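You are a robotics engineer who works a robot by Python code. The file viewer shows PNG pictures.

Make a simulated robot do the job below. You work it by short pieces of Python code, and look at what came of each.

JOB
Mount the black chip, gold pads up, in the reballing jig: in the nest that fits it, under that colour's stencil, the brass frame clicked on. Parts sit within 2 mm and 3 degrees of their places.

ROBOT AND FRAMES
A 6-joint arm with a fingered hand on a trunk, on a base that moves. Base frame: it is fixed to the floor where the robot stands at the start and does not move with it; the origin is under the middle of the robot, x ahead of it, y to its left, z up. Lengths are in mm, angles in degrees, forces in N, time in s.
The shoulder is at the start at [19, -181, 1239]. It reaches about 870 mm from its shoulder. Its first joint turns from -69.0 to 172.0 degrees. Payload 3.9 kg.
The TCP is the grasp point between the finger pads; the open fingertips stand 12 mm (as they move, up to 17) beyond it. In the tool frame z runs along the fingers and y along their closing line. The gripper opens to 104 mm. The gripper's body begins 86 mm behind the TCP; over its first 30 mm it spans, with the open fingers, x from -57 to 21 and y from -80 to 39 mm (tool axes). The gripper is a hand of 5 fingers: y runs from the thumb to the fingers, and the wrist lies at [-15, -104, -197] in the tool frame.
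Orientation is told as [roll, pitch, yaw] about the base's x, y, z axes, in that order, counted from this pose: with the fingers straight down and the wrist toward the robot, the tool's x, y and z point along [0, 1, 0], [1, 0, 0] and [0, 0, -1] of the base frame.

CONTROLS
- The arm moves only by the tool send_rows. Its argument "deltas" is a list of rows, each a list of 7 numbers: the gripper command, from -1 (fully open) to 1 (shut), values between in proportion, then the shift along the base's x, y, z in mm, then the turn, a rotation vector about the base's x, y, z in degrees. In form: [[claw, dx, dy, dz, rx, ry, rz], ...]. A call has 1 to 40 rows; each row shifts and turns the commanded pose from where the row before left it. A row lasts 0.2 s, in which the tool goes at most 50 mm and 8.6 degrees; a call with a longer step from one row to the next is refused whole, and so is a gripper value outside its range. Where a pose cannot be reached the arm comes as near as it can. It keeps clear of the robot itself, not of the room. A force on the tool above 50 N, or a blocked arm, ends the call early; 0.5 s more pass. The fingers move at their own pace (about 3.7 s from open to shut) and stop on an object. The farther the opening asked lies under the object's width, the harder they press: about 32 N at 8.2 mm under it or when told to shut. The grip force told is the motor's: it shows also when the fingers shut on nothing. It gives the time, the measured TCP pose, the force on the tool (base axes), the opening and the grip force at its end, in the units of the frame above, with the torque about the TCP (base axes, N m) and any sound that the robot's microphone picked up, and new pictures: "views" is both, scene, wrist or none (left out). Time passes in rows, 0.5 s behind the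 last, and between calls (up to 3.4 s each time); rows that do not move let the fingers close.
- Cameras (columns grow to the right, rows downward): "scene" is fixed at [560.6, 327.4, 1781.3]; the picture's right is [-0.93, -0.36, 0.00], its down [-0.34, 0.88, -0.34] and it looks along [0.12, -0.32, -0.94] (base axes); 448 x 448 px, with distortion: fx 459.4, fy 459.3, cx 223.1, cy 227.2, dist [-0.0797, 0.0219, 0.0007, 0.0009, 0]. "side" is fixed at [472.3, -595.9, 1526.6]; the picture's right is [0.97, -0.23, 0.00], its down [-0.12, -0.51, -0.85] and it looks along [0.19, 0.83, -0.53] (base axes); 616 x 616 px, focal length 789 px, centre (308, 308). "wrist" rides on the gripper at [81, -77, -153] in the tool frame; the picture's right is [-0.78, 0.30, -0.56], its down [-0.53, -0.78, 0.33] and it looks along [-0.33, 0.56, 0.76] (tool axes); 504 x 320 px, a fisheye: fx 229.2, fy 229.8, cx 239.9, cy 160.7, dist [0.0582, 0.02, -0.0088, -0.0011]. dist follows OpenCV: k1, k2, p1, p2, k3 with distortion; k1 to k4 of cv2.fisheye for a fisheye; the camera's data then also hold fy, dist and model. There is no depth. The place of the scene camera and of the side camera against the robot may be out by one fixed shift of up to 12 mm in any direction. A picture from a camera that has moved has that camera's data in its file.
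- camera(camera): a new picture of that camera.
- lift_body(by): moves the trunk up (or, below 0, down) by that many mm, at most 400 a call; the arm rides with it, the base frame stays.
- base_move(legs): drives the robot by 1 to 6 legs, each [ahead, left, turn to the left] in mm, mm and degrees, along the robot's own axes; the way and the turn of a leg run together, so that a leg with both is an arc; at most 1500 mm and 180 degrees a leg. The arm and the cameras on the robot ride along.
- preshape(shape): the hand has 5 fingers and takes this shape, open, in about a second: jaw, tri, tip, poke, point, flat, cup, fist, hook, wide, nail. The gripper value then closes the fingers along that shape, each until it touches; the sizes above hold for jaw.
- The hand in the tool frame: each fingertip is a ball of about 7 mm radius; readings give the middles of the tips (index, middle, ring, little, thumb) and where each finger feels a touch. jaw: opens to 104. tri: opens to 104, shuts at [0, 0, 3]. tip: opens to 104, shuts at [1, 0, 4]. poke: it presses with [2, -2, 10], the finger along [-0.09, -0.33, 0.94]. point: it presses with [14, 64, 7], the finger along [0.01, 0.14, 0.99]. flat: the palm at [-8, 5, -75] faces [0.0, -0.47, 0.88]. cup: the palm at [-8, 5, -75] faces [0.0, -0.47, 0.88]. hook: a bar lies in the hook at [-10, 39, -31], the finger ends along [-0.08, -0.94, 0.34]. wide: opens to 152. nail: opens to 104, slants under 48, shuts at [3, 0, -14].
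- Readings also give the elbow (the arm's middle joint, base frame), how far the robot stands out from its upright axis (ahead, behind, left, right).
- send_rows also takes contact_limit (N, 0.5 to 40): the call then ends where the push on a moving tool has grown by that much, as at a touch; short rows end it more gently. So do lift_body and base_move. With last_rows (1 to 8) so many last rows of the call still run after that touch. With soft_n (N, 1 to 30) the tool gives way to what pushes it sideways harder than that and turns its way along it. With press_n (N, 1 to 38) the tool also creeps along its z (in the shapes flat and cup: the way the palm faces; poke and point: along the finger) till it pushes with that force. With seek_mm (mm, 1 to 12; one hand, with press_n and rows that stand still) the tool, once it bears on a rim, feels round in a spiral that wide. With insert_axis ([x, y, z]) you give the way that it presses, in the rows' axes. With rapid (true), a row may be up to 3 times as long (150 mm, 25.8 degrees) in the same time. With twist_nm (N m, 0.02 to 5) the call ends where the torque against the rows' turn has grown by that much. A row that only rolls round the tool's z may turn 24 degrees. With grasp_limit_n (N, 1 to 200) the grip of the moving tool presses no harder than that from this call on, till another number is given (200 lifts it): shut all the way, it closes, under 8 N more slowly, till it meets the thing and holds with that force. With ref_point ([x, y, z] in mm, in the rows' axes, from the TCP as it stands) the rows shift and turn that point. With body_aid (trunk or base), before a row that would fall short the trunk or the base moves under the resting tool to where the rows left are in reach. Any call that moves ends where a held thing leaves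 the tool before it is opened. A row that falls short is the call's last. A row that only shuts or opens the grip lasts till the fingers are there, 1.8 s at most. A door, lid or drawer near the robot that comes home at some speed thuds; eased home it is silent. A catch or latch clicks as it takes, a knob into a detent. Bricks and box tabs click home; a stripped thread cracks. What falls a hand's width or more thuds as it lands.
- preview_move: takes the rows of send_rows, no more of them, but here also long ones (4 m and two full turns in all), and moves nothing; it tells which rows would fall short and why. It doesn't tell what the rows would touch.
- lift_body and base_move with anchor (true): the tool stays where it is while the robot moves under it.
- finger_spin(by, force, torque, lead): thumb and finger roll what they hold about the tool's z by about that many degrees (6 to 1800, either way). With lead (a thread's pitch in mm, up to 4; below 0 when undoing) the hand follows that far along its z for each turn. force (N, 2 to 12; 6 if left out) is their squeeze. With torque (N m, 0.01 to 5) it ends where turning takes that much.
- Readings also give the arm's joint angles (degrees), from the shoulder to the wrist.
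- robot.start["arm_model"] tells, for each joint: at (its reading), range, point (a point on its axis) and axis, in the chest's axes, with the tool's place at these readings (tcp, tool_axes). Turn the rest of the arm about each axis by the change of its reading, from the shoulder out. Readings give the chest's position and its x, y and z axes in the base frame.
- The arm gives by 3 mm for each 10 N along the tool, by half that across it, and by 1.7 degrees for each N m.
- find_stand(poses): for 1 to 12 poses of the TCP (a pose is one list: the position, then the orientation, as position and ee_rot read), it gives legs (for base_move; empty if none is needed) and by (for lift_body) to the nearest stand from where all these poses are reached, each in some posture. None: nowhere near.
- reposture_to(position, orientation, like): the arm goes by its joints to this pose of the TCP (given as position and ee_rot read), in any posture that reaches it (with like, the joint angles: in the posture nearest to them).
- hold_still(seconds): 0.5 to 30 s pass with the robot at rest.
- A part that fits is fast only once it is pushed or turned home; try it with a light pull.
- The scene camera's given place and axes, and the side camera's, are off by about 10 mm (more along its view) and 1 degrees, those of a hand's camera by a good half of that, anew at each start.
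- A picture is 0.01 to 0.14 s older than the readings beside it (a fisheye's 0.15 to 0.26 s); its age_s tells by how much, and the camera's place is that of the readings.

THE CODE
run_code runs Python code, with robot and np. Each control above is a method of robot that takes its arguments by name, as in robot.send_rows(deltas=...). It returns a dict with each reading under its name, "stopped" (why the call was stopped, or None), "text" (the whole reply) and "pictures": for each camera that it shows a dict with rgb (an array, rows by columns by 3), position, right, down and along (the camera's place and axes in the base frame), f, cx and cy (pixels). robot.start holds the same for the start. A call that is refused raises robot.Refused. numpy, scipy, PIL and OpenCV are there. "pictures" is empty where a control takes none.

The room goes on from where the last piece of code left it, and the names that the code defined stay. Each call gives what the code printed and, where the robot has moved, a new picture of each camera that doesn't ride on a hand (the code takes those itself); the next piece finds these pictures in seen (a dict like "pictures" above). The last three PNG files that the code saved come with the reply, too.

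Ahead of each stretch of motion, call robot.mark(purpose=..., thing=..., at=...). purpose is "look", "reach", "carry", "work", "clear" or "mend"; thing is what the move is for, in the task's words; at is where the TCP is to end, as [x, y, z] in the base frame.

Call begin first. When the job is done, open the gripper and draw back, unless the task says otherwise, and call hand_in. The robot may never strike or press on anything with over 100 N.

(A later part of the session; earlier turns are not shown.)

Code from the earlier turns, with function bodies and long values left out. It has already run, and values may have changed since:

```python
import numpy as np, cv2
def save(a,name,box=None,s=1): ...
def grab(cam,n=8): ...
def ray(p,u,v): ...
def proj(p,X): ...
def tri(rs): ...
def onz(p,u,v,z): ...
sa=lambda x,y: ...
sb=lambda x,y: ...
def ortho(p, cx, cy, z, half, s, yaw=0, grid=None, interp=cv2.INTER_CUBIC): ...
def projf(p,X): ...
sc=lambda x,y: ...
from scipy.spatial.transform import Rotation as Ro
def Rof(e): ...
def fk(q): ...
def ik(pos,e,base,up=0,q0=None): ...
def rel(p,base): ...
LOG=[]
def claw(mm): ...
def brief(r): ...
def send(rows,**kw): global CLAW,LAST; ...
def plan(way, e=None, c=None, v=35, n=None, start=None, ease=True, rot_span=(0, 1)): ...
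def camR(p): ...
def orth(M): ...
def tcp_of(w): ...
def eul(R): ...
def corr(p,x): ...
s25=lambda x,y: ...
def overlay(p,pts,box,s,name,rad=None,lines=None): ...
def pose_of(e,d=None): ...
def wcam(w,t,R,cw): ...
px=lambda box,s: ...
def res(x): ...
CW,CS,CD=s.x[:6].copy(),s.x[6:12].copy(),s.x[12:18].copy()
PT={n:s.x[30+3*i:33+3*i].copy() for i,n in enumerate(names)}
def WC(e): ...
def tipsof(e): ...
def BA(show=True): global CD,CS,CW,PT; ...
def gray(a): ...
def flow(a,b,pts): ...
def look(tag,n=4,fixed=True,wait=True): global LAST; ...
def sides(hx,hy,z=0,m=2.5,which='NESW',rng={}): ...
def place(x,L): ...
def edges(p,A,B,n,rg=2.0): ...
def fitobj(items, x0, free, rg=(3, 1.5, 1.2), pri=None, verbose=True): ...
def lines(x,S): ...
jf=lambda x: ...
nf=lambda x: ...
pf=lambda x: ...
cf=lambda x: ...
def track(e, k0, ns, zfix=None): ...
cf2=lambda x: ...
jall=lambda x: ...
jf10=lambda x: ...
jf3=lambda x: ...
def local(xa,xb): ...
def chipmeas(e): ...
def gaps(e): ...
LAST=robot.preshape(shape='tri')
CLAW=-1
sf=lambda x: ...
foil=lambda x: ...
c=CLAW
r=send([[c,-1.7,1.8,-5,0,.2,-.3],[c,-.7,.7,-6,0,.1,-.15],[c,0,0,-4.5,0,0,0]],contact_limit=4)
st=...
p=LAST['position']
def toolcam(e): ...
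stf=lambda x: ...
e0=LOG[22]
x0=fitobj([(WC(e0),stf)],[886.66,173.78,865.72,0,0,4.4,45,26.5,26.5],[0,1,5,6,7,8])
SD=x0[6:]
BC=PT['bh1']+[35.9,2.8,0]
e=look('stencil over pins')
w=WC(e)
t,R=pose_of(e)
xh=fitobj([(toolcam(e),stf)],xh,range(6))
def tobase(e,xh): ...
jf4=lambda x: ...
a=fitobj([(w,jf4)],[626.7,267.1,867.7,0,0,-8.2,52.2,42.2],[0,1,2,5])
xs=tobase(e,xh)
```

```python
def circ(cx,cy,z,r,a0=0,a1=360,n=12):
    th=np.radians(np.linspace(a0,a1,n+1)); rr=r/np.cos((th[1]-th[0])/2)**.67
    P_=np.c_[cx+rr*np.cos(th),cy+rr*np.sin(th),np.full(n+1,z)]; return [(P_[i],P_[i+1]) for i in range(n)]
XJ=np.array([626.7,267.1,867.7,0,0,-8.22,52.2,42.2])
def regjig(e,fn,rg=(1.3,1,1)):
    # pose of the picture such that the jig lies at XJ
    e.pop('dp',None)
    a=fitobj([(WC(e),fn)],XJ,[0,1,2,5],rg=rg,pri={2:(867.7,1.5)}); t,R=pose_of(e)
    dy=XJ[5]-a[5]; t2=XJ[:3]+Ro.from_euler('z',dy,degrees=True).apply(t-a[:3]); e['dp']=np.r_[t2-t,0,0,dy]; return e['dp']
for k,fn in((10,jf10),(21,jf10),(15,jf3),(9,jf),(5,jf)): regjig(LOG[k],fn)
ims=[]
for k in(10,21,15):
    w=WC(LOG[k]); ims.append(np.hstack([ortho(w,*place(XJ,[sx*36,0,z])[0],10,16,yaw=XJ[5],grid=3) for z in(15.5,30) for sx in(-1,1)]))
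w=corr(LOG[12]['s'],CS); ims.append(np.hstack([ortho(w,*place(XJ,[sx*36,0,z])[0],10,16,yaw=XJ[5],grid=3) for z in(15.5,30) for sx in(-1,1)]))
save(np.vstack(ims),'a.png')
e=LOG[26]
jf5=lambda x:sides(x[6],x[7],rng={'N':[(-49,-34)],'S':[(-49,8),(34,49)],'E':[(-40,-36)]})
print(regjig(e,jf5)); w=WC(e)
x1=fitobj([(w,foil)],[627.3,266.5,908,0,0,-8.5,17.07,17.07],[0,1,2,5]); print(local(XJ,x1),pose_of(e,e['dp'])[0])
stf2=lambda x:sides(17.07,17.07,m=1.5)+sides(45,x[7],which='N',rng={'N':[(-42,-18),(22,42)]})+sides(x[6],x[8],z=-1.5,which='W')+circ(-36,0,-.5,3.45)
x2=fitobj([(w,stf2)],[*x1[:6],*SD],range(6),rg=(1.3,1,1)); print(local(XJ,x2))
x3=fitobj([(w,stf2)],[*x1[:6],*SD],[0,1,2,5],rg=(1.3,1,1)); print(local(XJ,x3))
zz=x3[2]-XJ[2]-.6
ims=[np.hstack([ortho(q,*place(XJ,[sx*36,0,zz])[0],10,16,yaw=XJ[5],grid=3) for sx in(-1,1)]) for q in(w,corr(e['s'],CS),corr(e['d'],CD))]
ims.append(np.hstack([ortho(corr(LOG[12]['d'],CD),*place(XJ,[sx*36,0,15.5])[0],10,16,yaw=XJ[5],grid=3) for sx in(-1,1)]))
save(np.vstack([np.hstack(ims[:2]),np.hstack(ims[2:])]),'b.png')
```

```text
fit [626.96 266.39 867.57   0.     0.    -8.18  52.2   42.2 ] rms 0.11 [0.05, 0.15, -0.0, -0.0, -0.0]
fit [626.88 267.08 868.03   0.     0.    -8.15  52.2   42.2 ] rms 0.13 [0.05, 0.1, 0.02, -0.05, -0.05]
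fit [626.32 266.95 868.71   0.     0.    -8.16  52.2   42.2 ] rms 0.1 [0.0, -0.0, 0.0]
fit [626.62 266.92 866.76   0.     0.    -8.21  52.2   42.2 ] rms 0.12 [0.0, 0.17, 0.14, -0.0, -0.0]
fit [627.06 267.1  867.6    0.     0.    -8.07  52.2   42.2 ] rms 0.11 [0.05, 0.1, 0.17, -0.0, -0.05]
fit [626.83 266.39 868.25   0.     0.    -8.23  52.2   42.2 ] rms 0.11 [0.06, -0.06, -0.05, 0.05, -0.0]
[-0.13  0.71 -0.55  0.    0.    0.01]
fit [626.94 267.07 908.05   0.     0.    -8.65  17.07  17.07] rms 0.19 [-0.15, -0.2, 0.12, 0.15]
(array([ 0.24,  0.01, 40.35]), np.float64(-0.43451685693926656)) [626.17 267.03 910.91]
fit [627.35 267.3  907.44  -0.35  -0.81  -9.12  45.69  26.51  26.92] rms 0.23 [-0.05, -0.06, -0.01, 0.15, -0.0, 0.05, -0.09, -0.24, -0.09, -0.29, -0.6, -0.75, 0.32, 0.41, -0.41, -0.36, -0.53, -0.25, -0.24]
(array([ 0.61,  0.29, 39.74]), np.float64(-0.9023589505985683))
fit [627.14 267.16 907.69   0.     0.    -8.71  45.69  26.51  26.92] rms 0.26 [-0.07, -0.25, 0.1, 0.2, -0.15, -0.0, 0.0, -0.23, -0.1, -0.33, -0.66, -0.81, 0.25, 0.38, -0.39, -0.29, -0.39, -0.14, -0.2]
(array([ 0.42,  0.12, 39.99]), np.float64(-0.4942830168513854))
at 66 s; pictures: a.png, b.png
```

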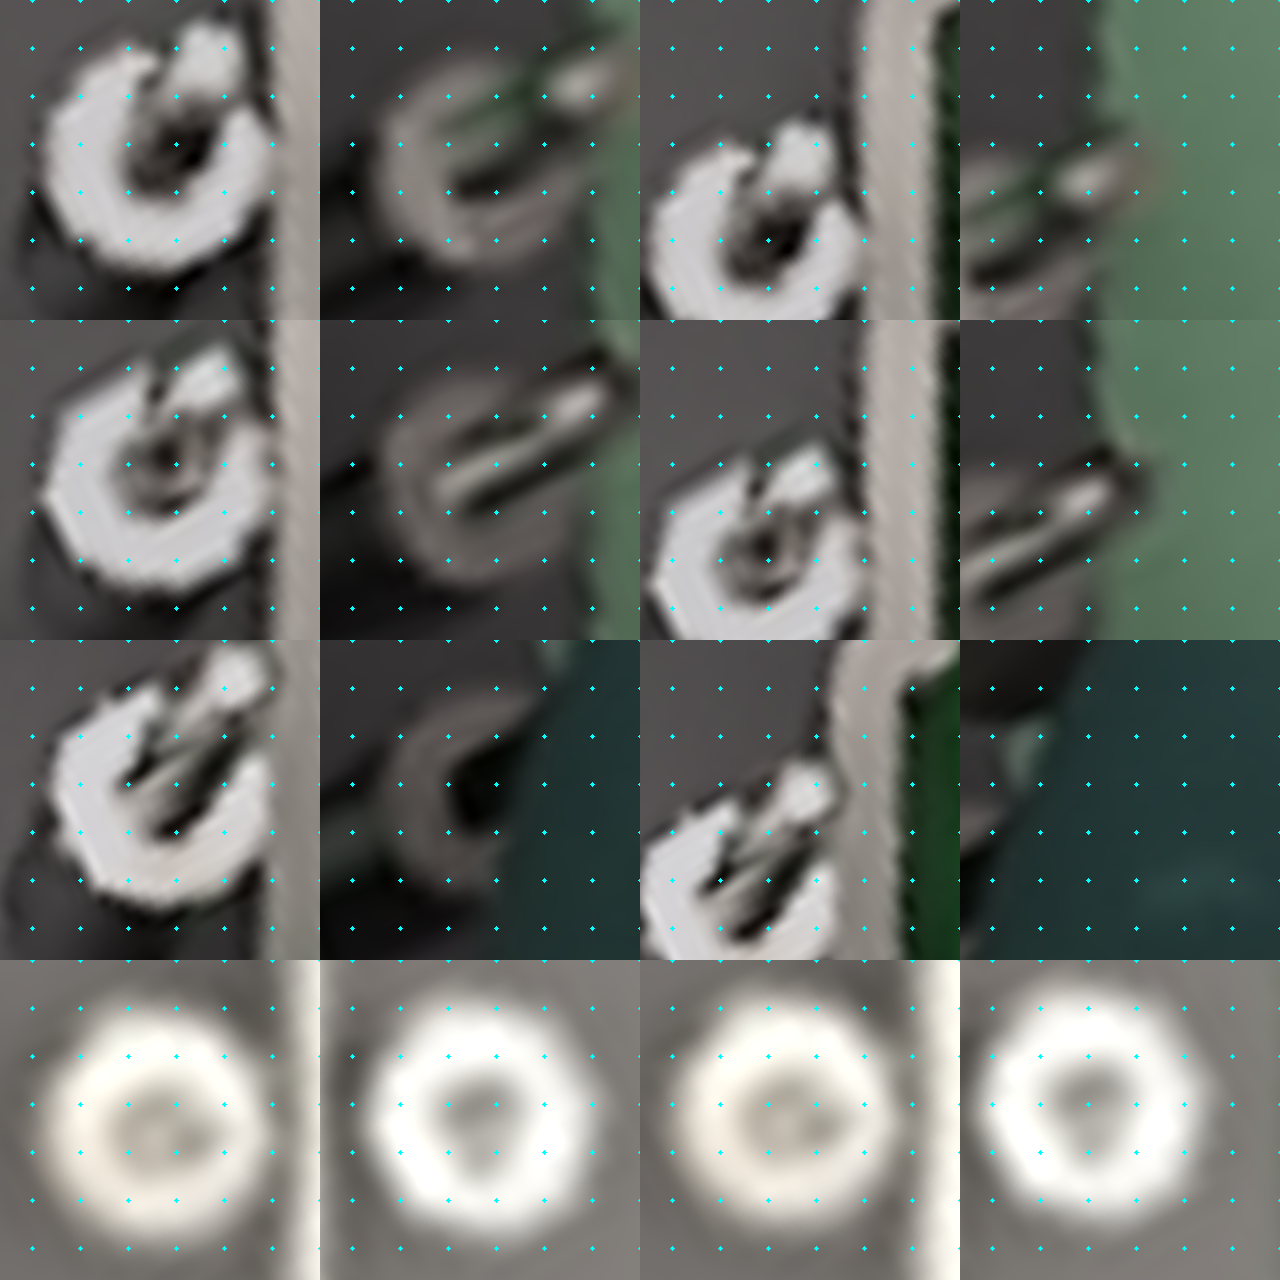

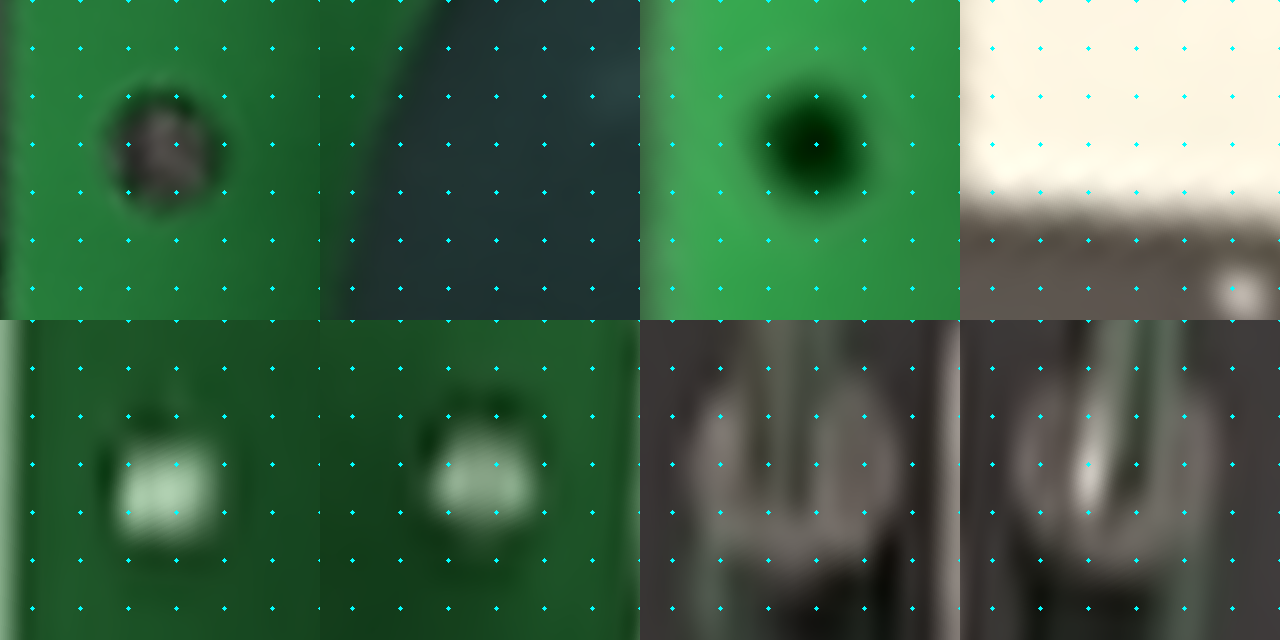

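```python
def stmeas(e,x0=None):
    print(regjig(e,jf5)); w=WC(e); t,R=pose_of(e,e['dp'])
    xi=tobase(e,np.r_[0.95,0.1,-3.2,0,0,1.0,SD]) if x0 is None else np.r_[x0,SD]
    x3=fitobj([(w,lambda x:stf(x)[:7])],xi,[0,1,2,5],rg=(2,1,1)); print('stencil in jig',local(XJ,x3),'nominal',local(XJ,xi))
    zz=x3[2]-XJ[2]-1.5
    ims=[np.hstack([ortho(q,*place(XJ,[sx*36,0,zz])[0],10,16,yaw=XJ[5],grid=2.5) for sx in(-1,1)]) for q in(w,corr(e['s'],CS),corr(e['d'],CD))]
    ims.append(np.hstack([ortho(corr(LOG[12]['d'],CD),*place(XJ,[sx*36,0,15.5])[0],10,16,yaw=XJ[5],grid=2.5) for sx in(-1,1)]))
    save(np.vstack([np.hstack(ims[:2]),np.hstack(ims[2:])]),'a.png')
    overlay(w,[],(140,120,310,290),6,'b.png',7,lines(x3,stf(x3))+lines(XJ,jf5(XJ)))
    save(e['d']['rgb'],'c.png',(230,340,320,420),11)
c=CLAW
send([[c,-.9,-.7,-2,0,0,.5],[c,0,0,-2.3,0,0,0]],contact_limit=2.5)
e=look('stencil at tips'); stmeas(e)
```

```text
{'stopped': None, 'time_s': 66.7, 'position': [625.3, 264.8, 907.5], 'ee_rot': [0.0, -0.1, 80.9], 'wrist_force': [-0.1, -1.5, -0.6], 'moment': [0.02, -0.01, -0.03], 'opening': 48.9, 'finger_force': 6.3, 'shape': 'tri', 'fingertips': [[8.6, 31.1, 4.0], [-8.8, 32.2, 3.7], [-25.2, -4.1, -66.5], [-37.1, -6.4, -70.9], [1.1, -33.0, 2.7]], 'touch': [[8.9, 25.7, 4.3], [-9.8, 26.8, 3.7], None, None, [2.0, -28.4, 3.7]], 'joint angles': [31.2, -5.7, 0.0, 96.3, 6.2, -90.2, -16.9], "joints allow a turn about the tool's z of": [20.0, -80.0], 'trunk travel left (down, up)': [-344.0, 113.0]}
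LOG 27 stencil at tips [624.31 265.   907.14] [ 0.09 -0.03 80.91] [625.3, 264.8, 907.4] [0.0, -0.1, 80.9] [0.06, 0.21, -0.36] 48.8 7.0 [[8.6, 31.1, 4.0], [-8.8, 32.2, 3.7], [-25.2, -4.1, -66.5], [-37.1, -6.4, -70.9], [0.1, -32.3, 3.2]]
fit [625.81 266.98 867.83   0.     0.    -8.13  52.2   42.2 ] rms 0.12 [0.05, 0.15, -0.0, 0.05, 0.0]
[ 0.88  0.13 -0.13  0.    0.   -0.09]
fit [626.26 265.33 903.63   0.03   0.09  -8.24  45.69  26.51  26.92] rms 0.2 [-0.05, -0.25, 0.1, 0.25, -0.15, 0.0, 0.0]
stencil in jig (array([-0.18, -1.81, 35.93]), np.float64(-0.017685037774620938)) nominal (array([-0.27, -2.08, 36.11]), np.float64(0.04629541053538233))
at 67 s; pictures: scene, side, a.png, b.png, c.png
```

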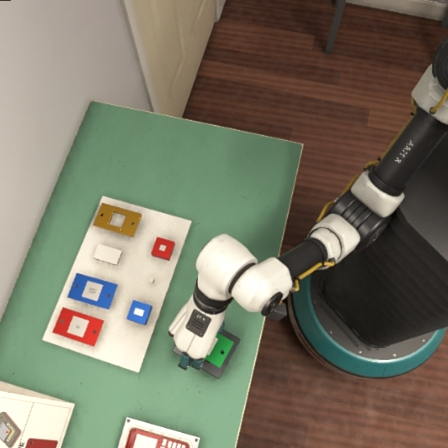

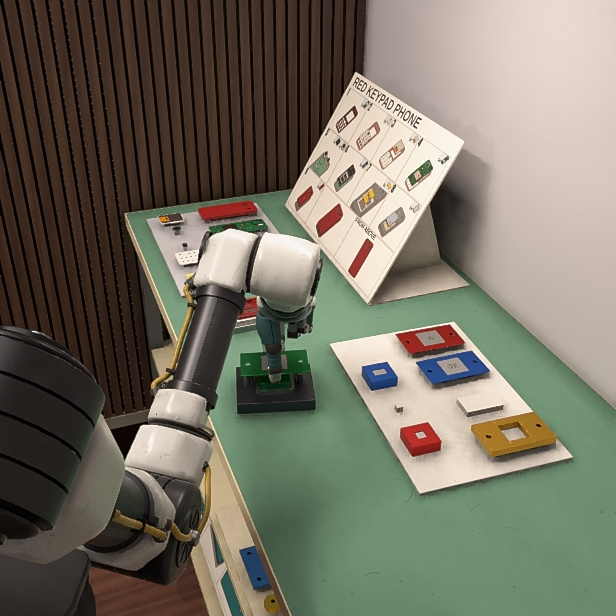

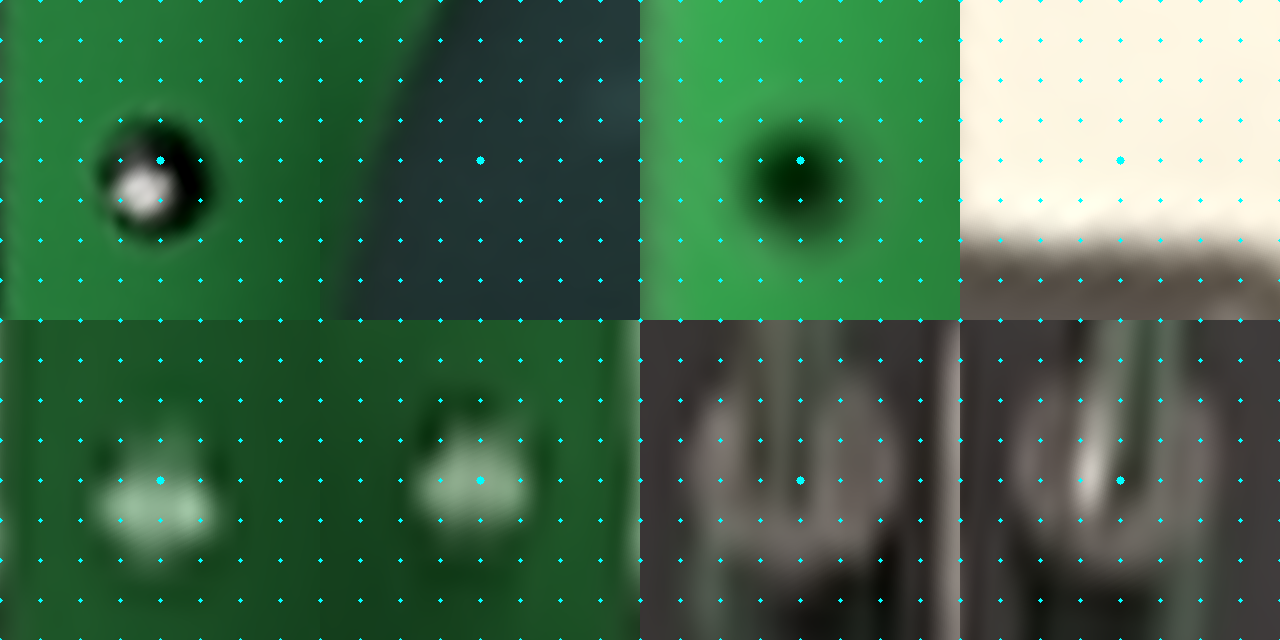

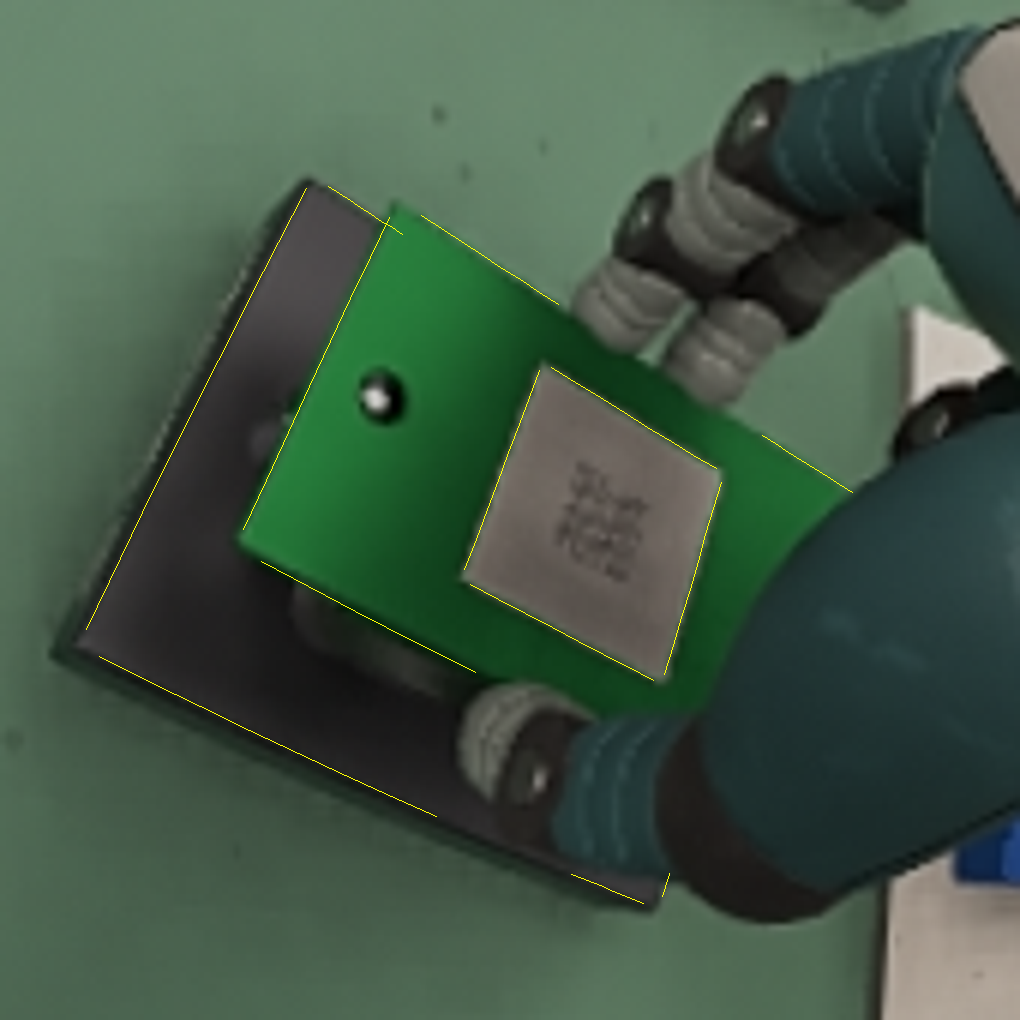

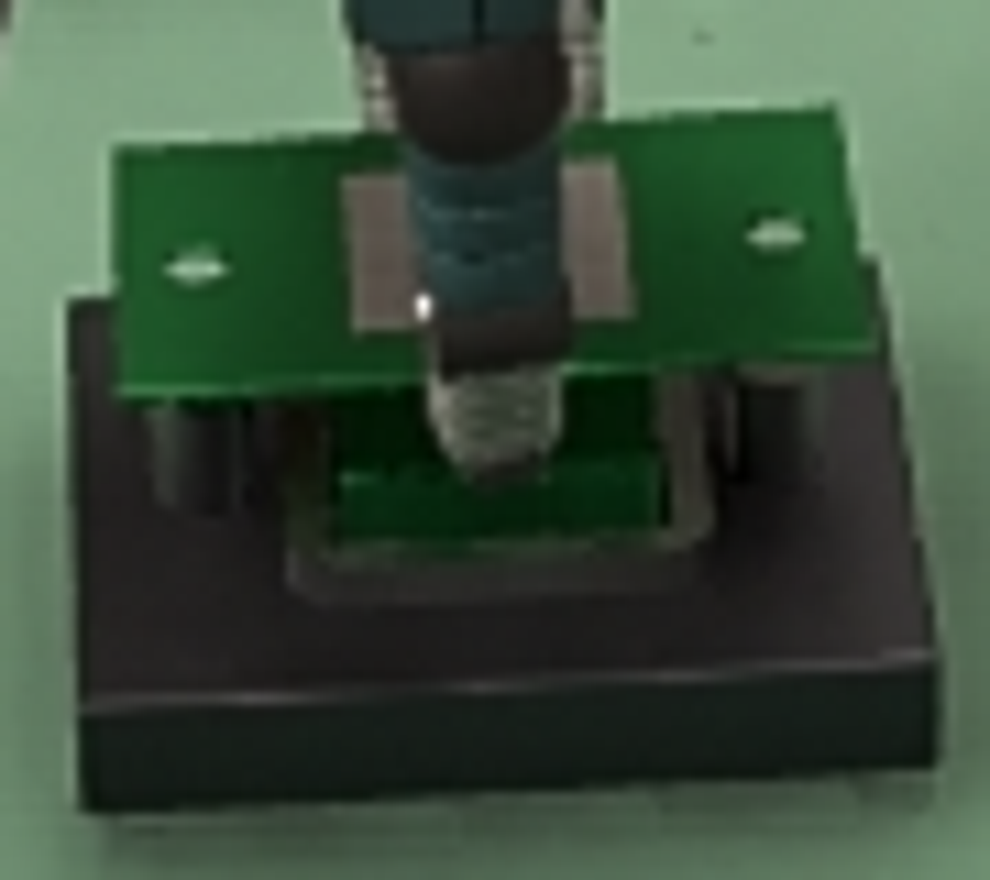

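```python
c=CLAW
send([[c,.2,1.15,-.5,0,.5,0],[c,0,0,-2,0,0,0]],contact_limit=2.5)
e=look('stencil at tips 2'); stmeas(e)
```

```text
{'stopped': None, 'time_s': 68.1, 'position': [626.5, 265.5, 903.7], 'ee_rot': [0.6, 0.3, 81.0], 'wrist_force': [-0.1, -0.6, 0.5], 'moment': [-0.02, 0.01, 0.0], 'opening': 49.0, 'finger_force': 7.3, 'shape': 'tri', 'fingertips': [[8.6, 31.1, 4.0], [-8.8, 32.2, 3.7], [-25.2, -4.1, -66.5], [-37.1, -6.4, -70.9], [0.1, -32.3, 3.2]], 'touch': [[8.8, 25.9, 3.6], [-8.6, 27.1, 4.0], None, None, [-0.2, -28.6, 2.7]], 'joint angles': [31.4, -5.5, 0.0, 95.5, 6.6, -90.1, -16.6], "joints allow a turn about the tool's z of": [20.0, -80.0], 'trunk travel left (down, up)': [-344.0, 113.0]}
LOG 28 stencil at tips 2 [625.75 266.64 904.02] [ 0.61  0.3  80.98] [626.5, 265.6, 903.7] [0.6, 0.3, 81.0] [0.31, -0.58, -0.21] 49.0 7.0 [[8.6, 31.1, 4.0], [-8.8, 32.2, 3.7], [-25.2, -4.1, -66.5], [-37.1, -6.4, -70.9], [0.1, -32.3, 3.2]]
fit [627.05 267.08 867.07   0.     0.    -8.15  52.2   42.2 ] rms 0.14 [0.05, 0.19, -0.05, 0.11, 0.0]
[-0.35  0.02  0.63  0.    0.   -0.07]
fit [626.86 266.76 901.02  -0.29   0.62  -7.55  45.69  26.51  26.92] rms 0.16 [-0.0, -0.05, -0.08, 0.2, 0.1, 0.05, -0.05]
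stencil in jig (array([ 0.21, -0.31, 33.32]), np.float64(0.6680959924970651)) nominal (array([-0.31, -0.55, 33.73]), np.float64(0.12243405732225376))
at 69 s; pictures: scene, side, a.png, b.png, c.png
```

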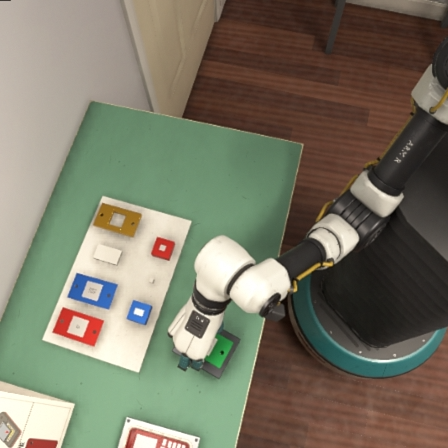

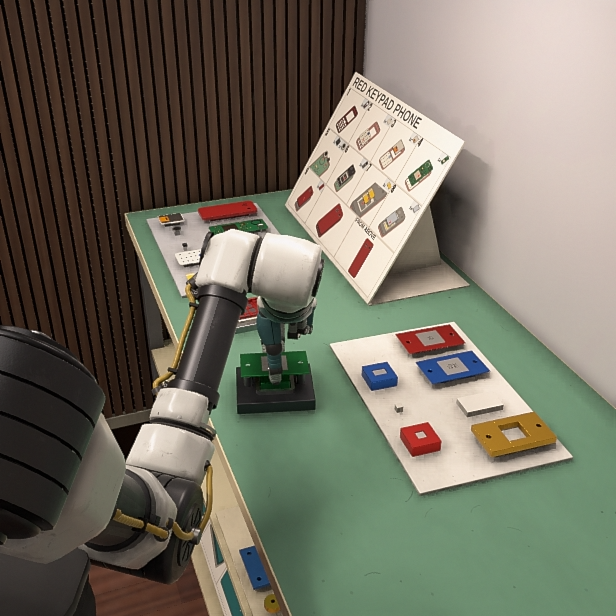

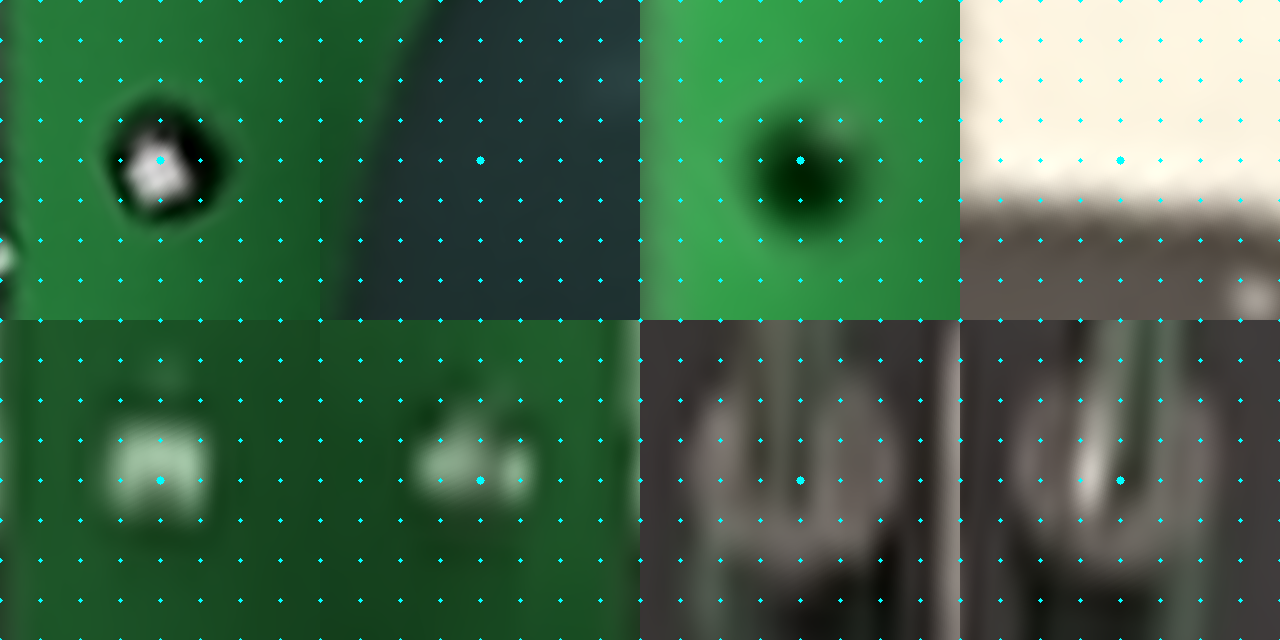

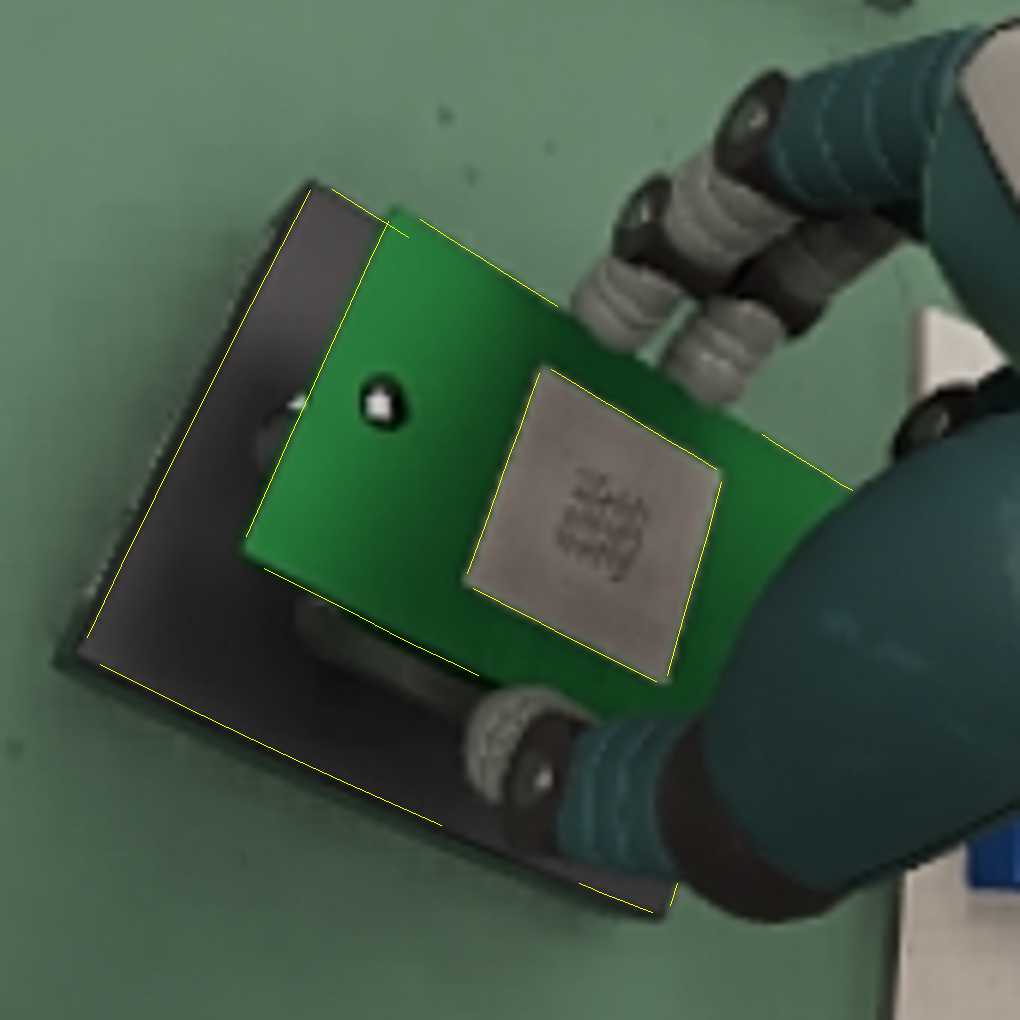

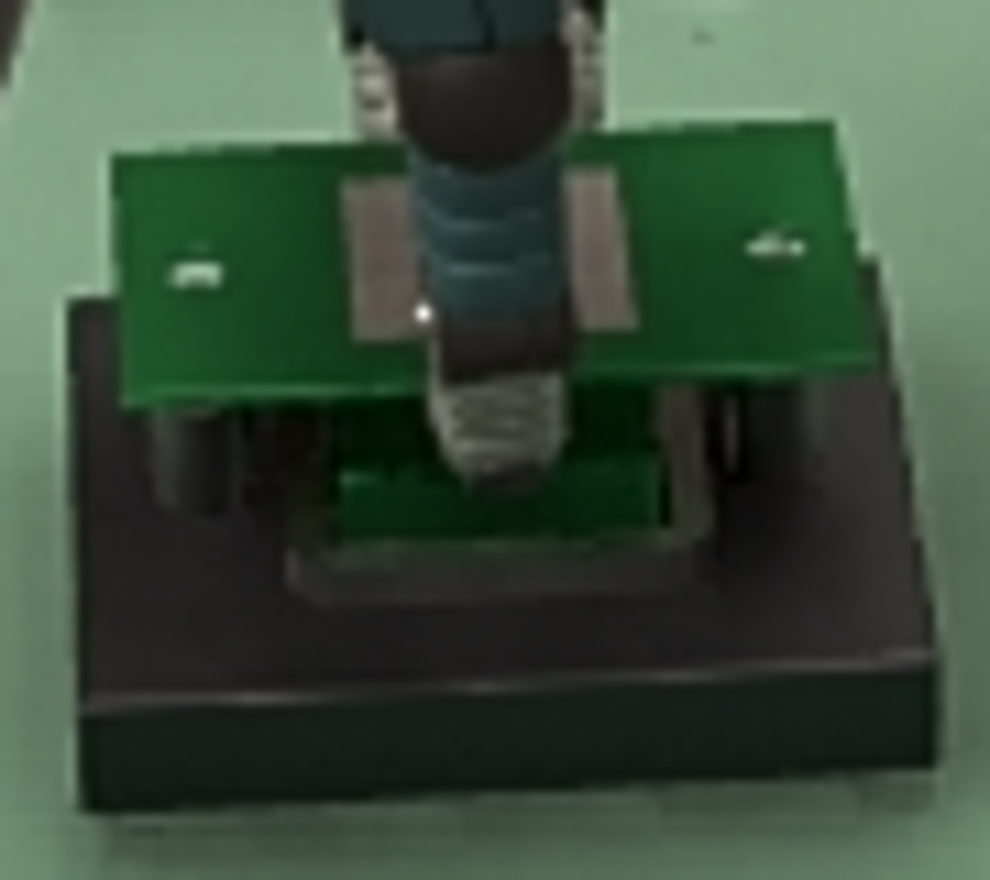

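```python
c=CLAW
send([[c,-.1,0.1,-1.5,0,0,-.15]]+[[c,0,0,-1.5,0,0,0]]*3+[[c,0,0,-2.2,0,0,0]]*3+[[c,0,0,-1.2,0,0,0]]*4,contact_limit=2.5)
e=look('stencil down'); print(LAST.get('touch')); stmeas(e)
```

```text
{'stopped': "stopped in row 11: the force on the tool changed by as much as was asked; the commanded pose now lies on the row's line, as far along as the tool got", 'time_s': 71.6, 'position': [625.2, 265.5, 886.4], 'ee_rot': [0.6, 0.4, 80.9], 'wrist_force': [-1.3, -3.3, -0.2], 'moment': [0.08, -0.04, 0.02], 'opening': 43.3, 'finger_force': 7.2, 'shape': 'tri', 'fingertips': [[8.2, 26.1, 4.6], [-9.0, 28.0, 3.9], [-25.2, -4.1, -66.5], [-37.1, -6.4, -70.9], [1.3, -31.6, 3.0]], 'touch': [[8.3, 24.8, -4.5], [-13.2, 26.6, 11.5], None, None, [1.1, -26.5, 1.9]], 'joint angles': [30.1, -5.4, 0.0, 94.0, 6.7, -87.3, -17.1], "joints allow a turn about the tool's z of": [20.0, -100.0], 'trunk travel left (down, up)': [-344.0, 113.0], 'stopped in row 11': "the force on the tool changed by as much as was asked; the commanded pose now lies on the row's line, as far along as the tool got"}
LOG 29 stencil down [625.26 266.11 886.65] [ 0.61  0.4  80.91] [625.2, 265.6, 886.2] [0.6, 0.4, 80.9] [-0.34, -3.19, -0.39] 43.8 5.8 [[8.2, 26.1, 4.6], [-9.1, 28.2, 4.1], [-25.2, -4.1, -66.5], [-37.1, -6.4, -70.9], [1.3, -31.6, 3.0]]
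[[8.8, 23.1, -4.1], [-12.6, 27.4, 11.2], None, None, [0.3, -25.5, 2.5]]
fit [626.72 267.06 867.24   0.     0.    -8.22  52.2   42.2 ] rms 0.13 [-0.03, -0.0, -0.0, 0.08, -0.0]
[-0.02  0.04  0.46  0.    0.    0.  ]
fit [626.38 266.02 888.62  -0.39   0.61 -11.61  45.69  26.51  26.92] rms 0.26 [0.0, 0.08, -0.02, -0.0, None, 0.56, 0.01]
stencil in jig (array([-0.16, -1.11, 20.92]), np.float64(-3.3946608942748675)) nominal (array([-0.39, -1.08, 16.2 ]), np.float64(0.1297331000722295))
at 72 s; pictures: scene, side, a.png, b.png, c.png
```

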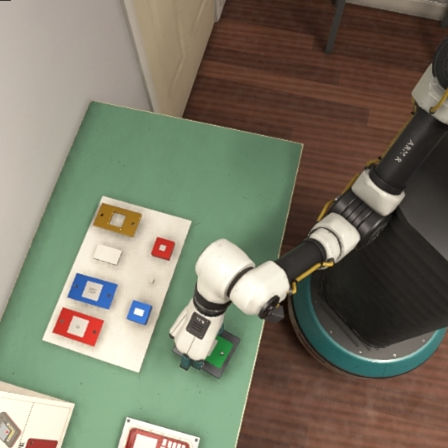

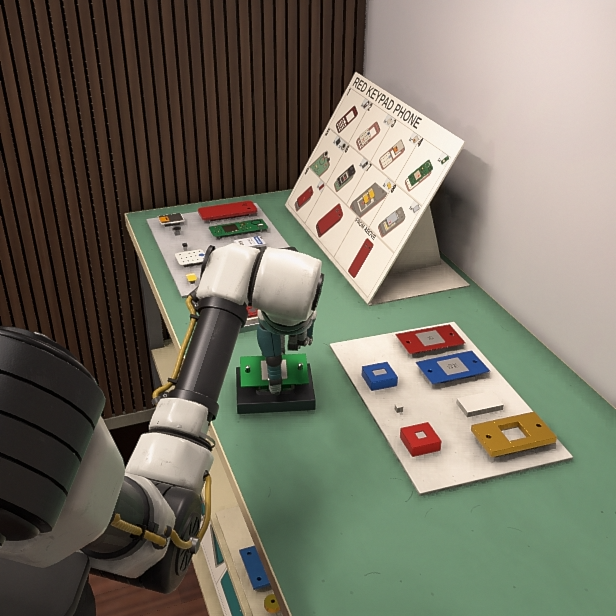

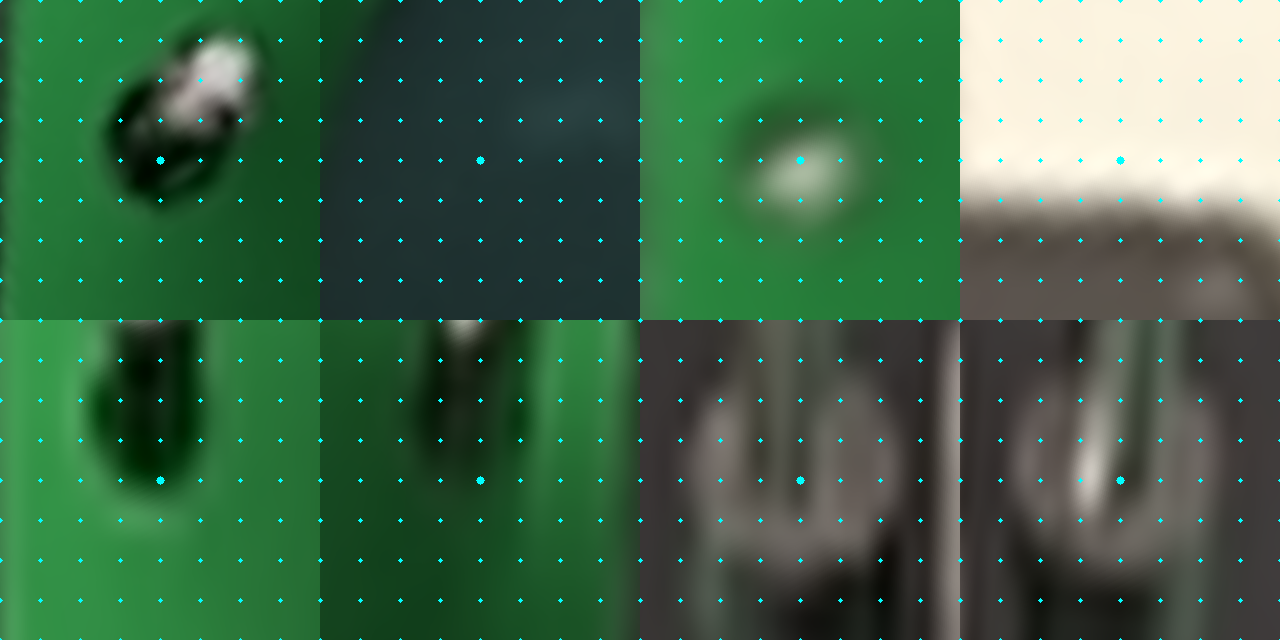

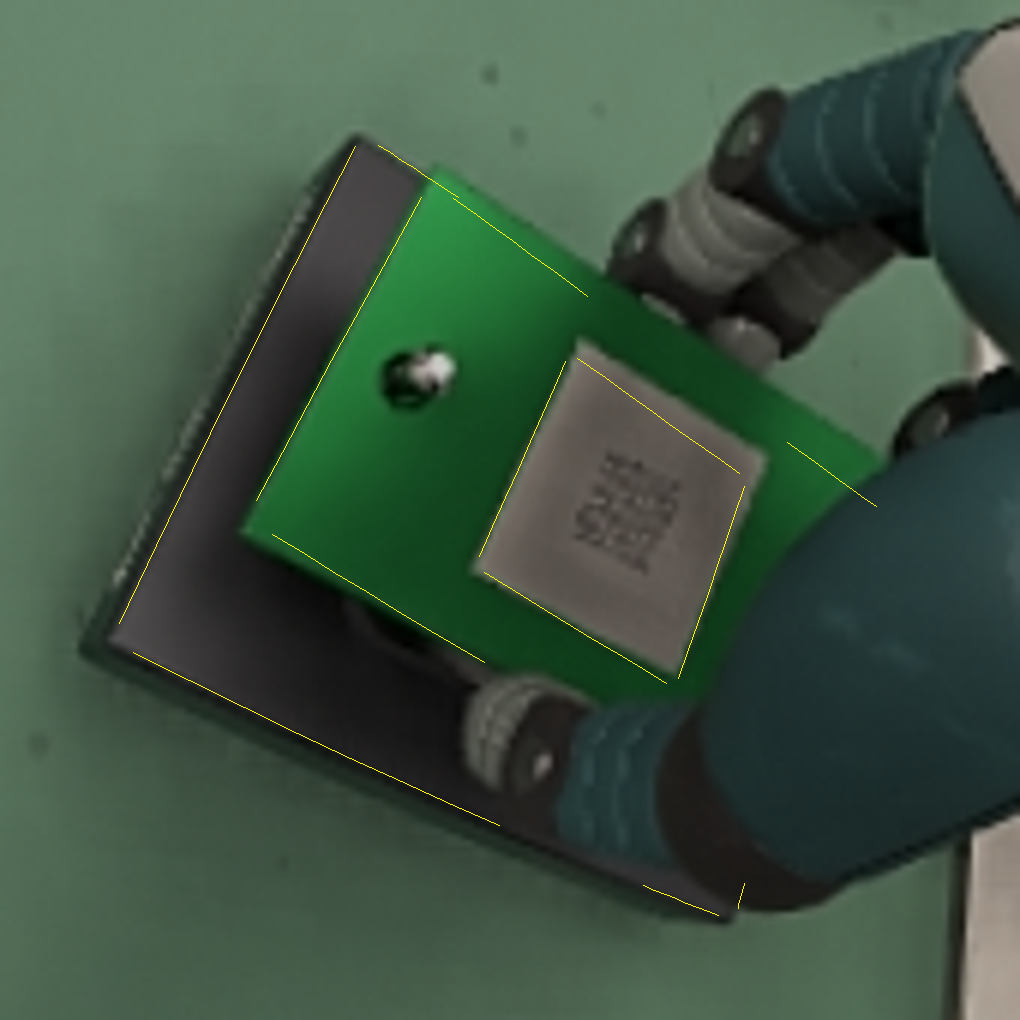

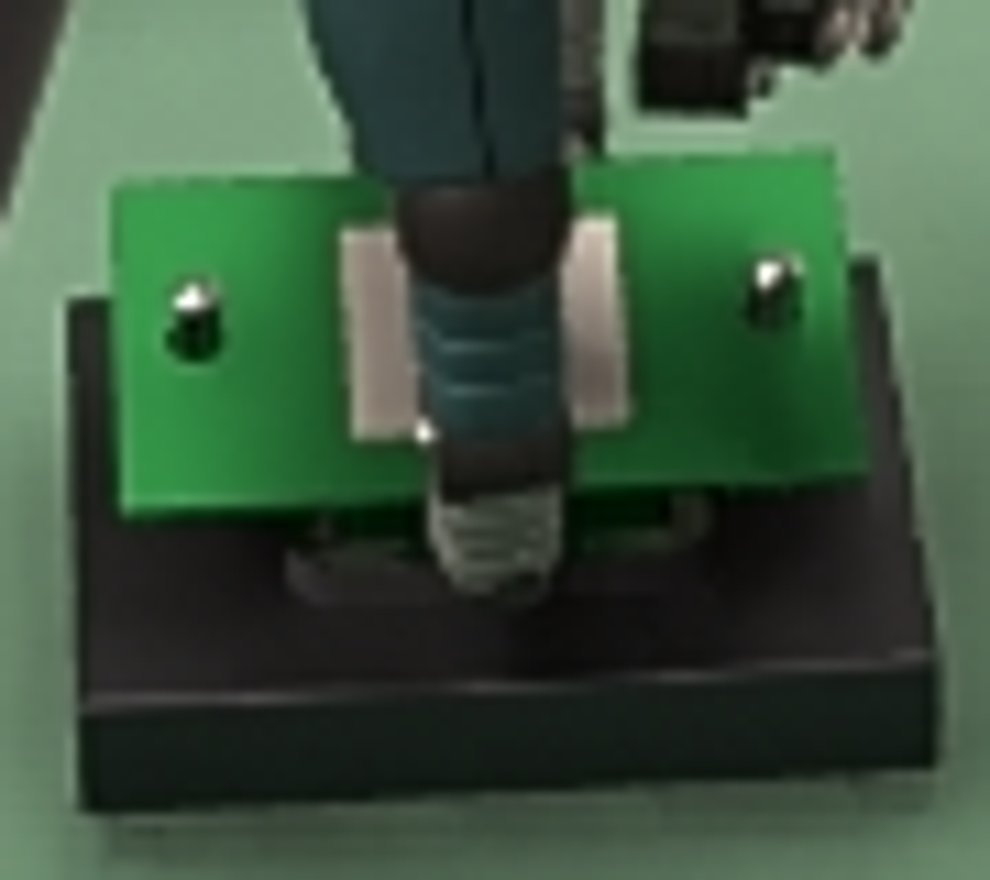

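```python
robot.mark(purpose='clear',thing='green stencil',at=[625.3,266.5,887])
send([[claw(56),0,.4,.3,0,0,0],[claw(67),0,0,0,0,0,0]])
e=look('stencil released'); print(LAST.get('touch'),LAST.get('sound')); stmeas(e,[626.7,267.1,885.2,0,0,-8.2])
x=fitobj([(WC(e),lambda x:stf(x)[:7])],[626.7,267.1,885.2,0,0,-8.2,*SD],range(6)); print(local(XJ,x))
```

```text
{'stopped': None, 'time_s': 73.8, 'position': [626.0, 265.9, 887.6], 'ee_rot': [0.4, 0.3, 81.0], 'wrist_force': [0.9, -0.2, -0.4], 'moment': [0.02, -0.04, 0.04], 'opening': 66.3, 'finger_force': 0.0, 'shape': 'tri', 'fingertips': [[7.5, 39.4, 4.1], [-8.9, 40.7, 2.8], [-25.2, -6.2, -56.2], [-35.9, -8.0, -61.3], [0.3, -41.4, 3.2]], 'joint angles': [30.2, -5.5, 0.0, 94.0, 6.7, -87.4, -17.1], "joints allow a turn about the tool's z of": [20.0, -100.0], 'trunk travel left (down, up)': [-344.0, 113.0]}
LOG 30 stencil released [625.14 266.29 887.62] [ 0.53  0.28 81.  ] [626.0, 265.9, 887.6] [0.4, 0.3, 81.0] [-0.04, -0.05, -0.32] 66.3 0.0 [[7.5, 39.4, 4.1], [-8.9, 40.7, 2.8], [-24.8, -6.8, -55.8], [-35.9, -8.0, -61.3], [0.3, -41.4, 3.2]]
None None
fit [626.54 266.04 867.66   0.     0.    -8.13  52.2   42.2 ] rms 0.17 [0.0, None, -0.03, 0.23, -0.01]
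[ 0.16  1.06  0.04  0.    0.   -0.09]
fit [626.09 266.89 886.09   0.     0.    -7.36  45.69  26.51  26.92] rms 0.18 [0.05, 0.0, -0.12, 0.15, -0.05, 0.15, -0.1]
stencil in jig (array([-0.57, -0.29, 18.39]), np.float64(0.8623068223969277)) nominal (array([ 0. ,  0. , 17.5]), np.float64(0.02000000000000135))
fit [626.38 267.07 885.51   0.75  -0.46  -7.47  45.69  26.51  26.92] rms 0.15 [0.03, -0.05, -0.05, 0.1, -0.05, 0.0, -0.05]
(array([-0.31, -0.07, 17.81]), np.float64(0.7535591418802463))
at 74 s; pictures: scene, side, a.png, b.png, c.png
```

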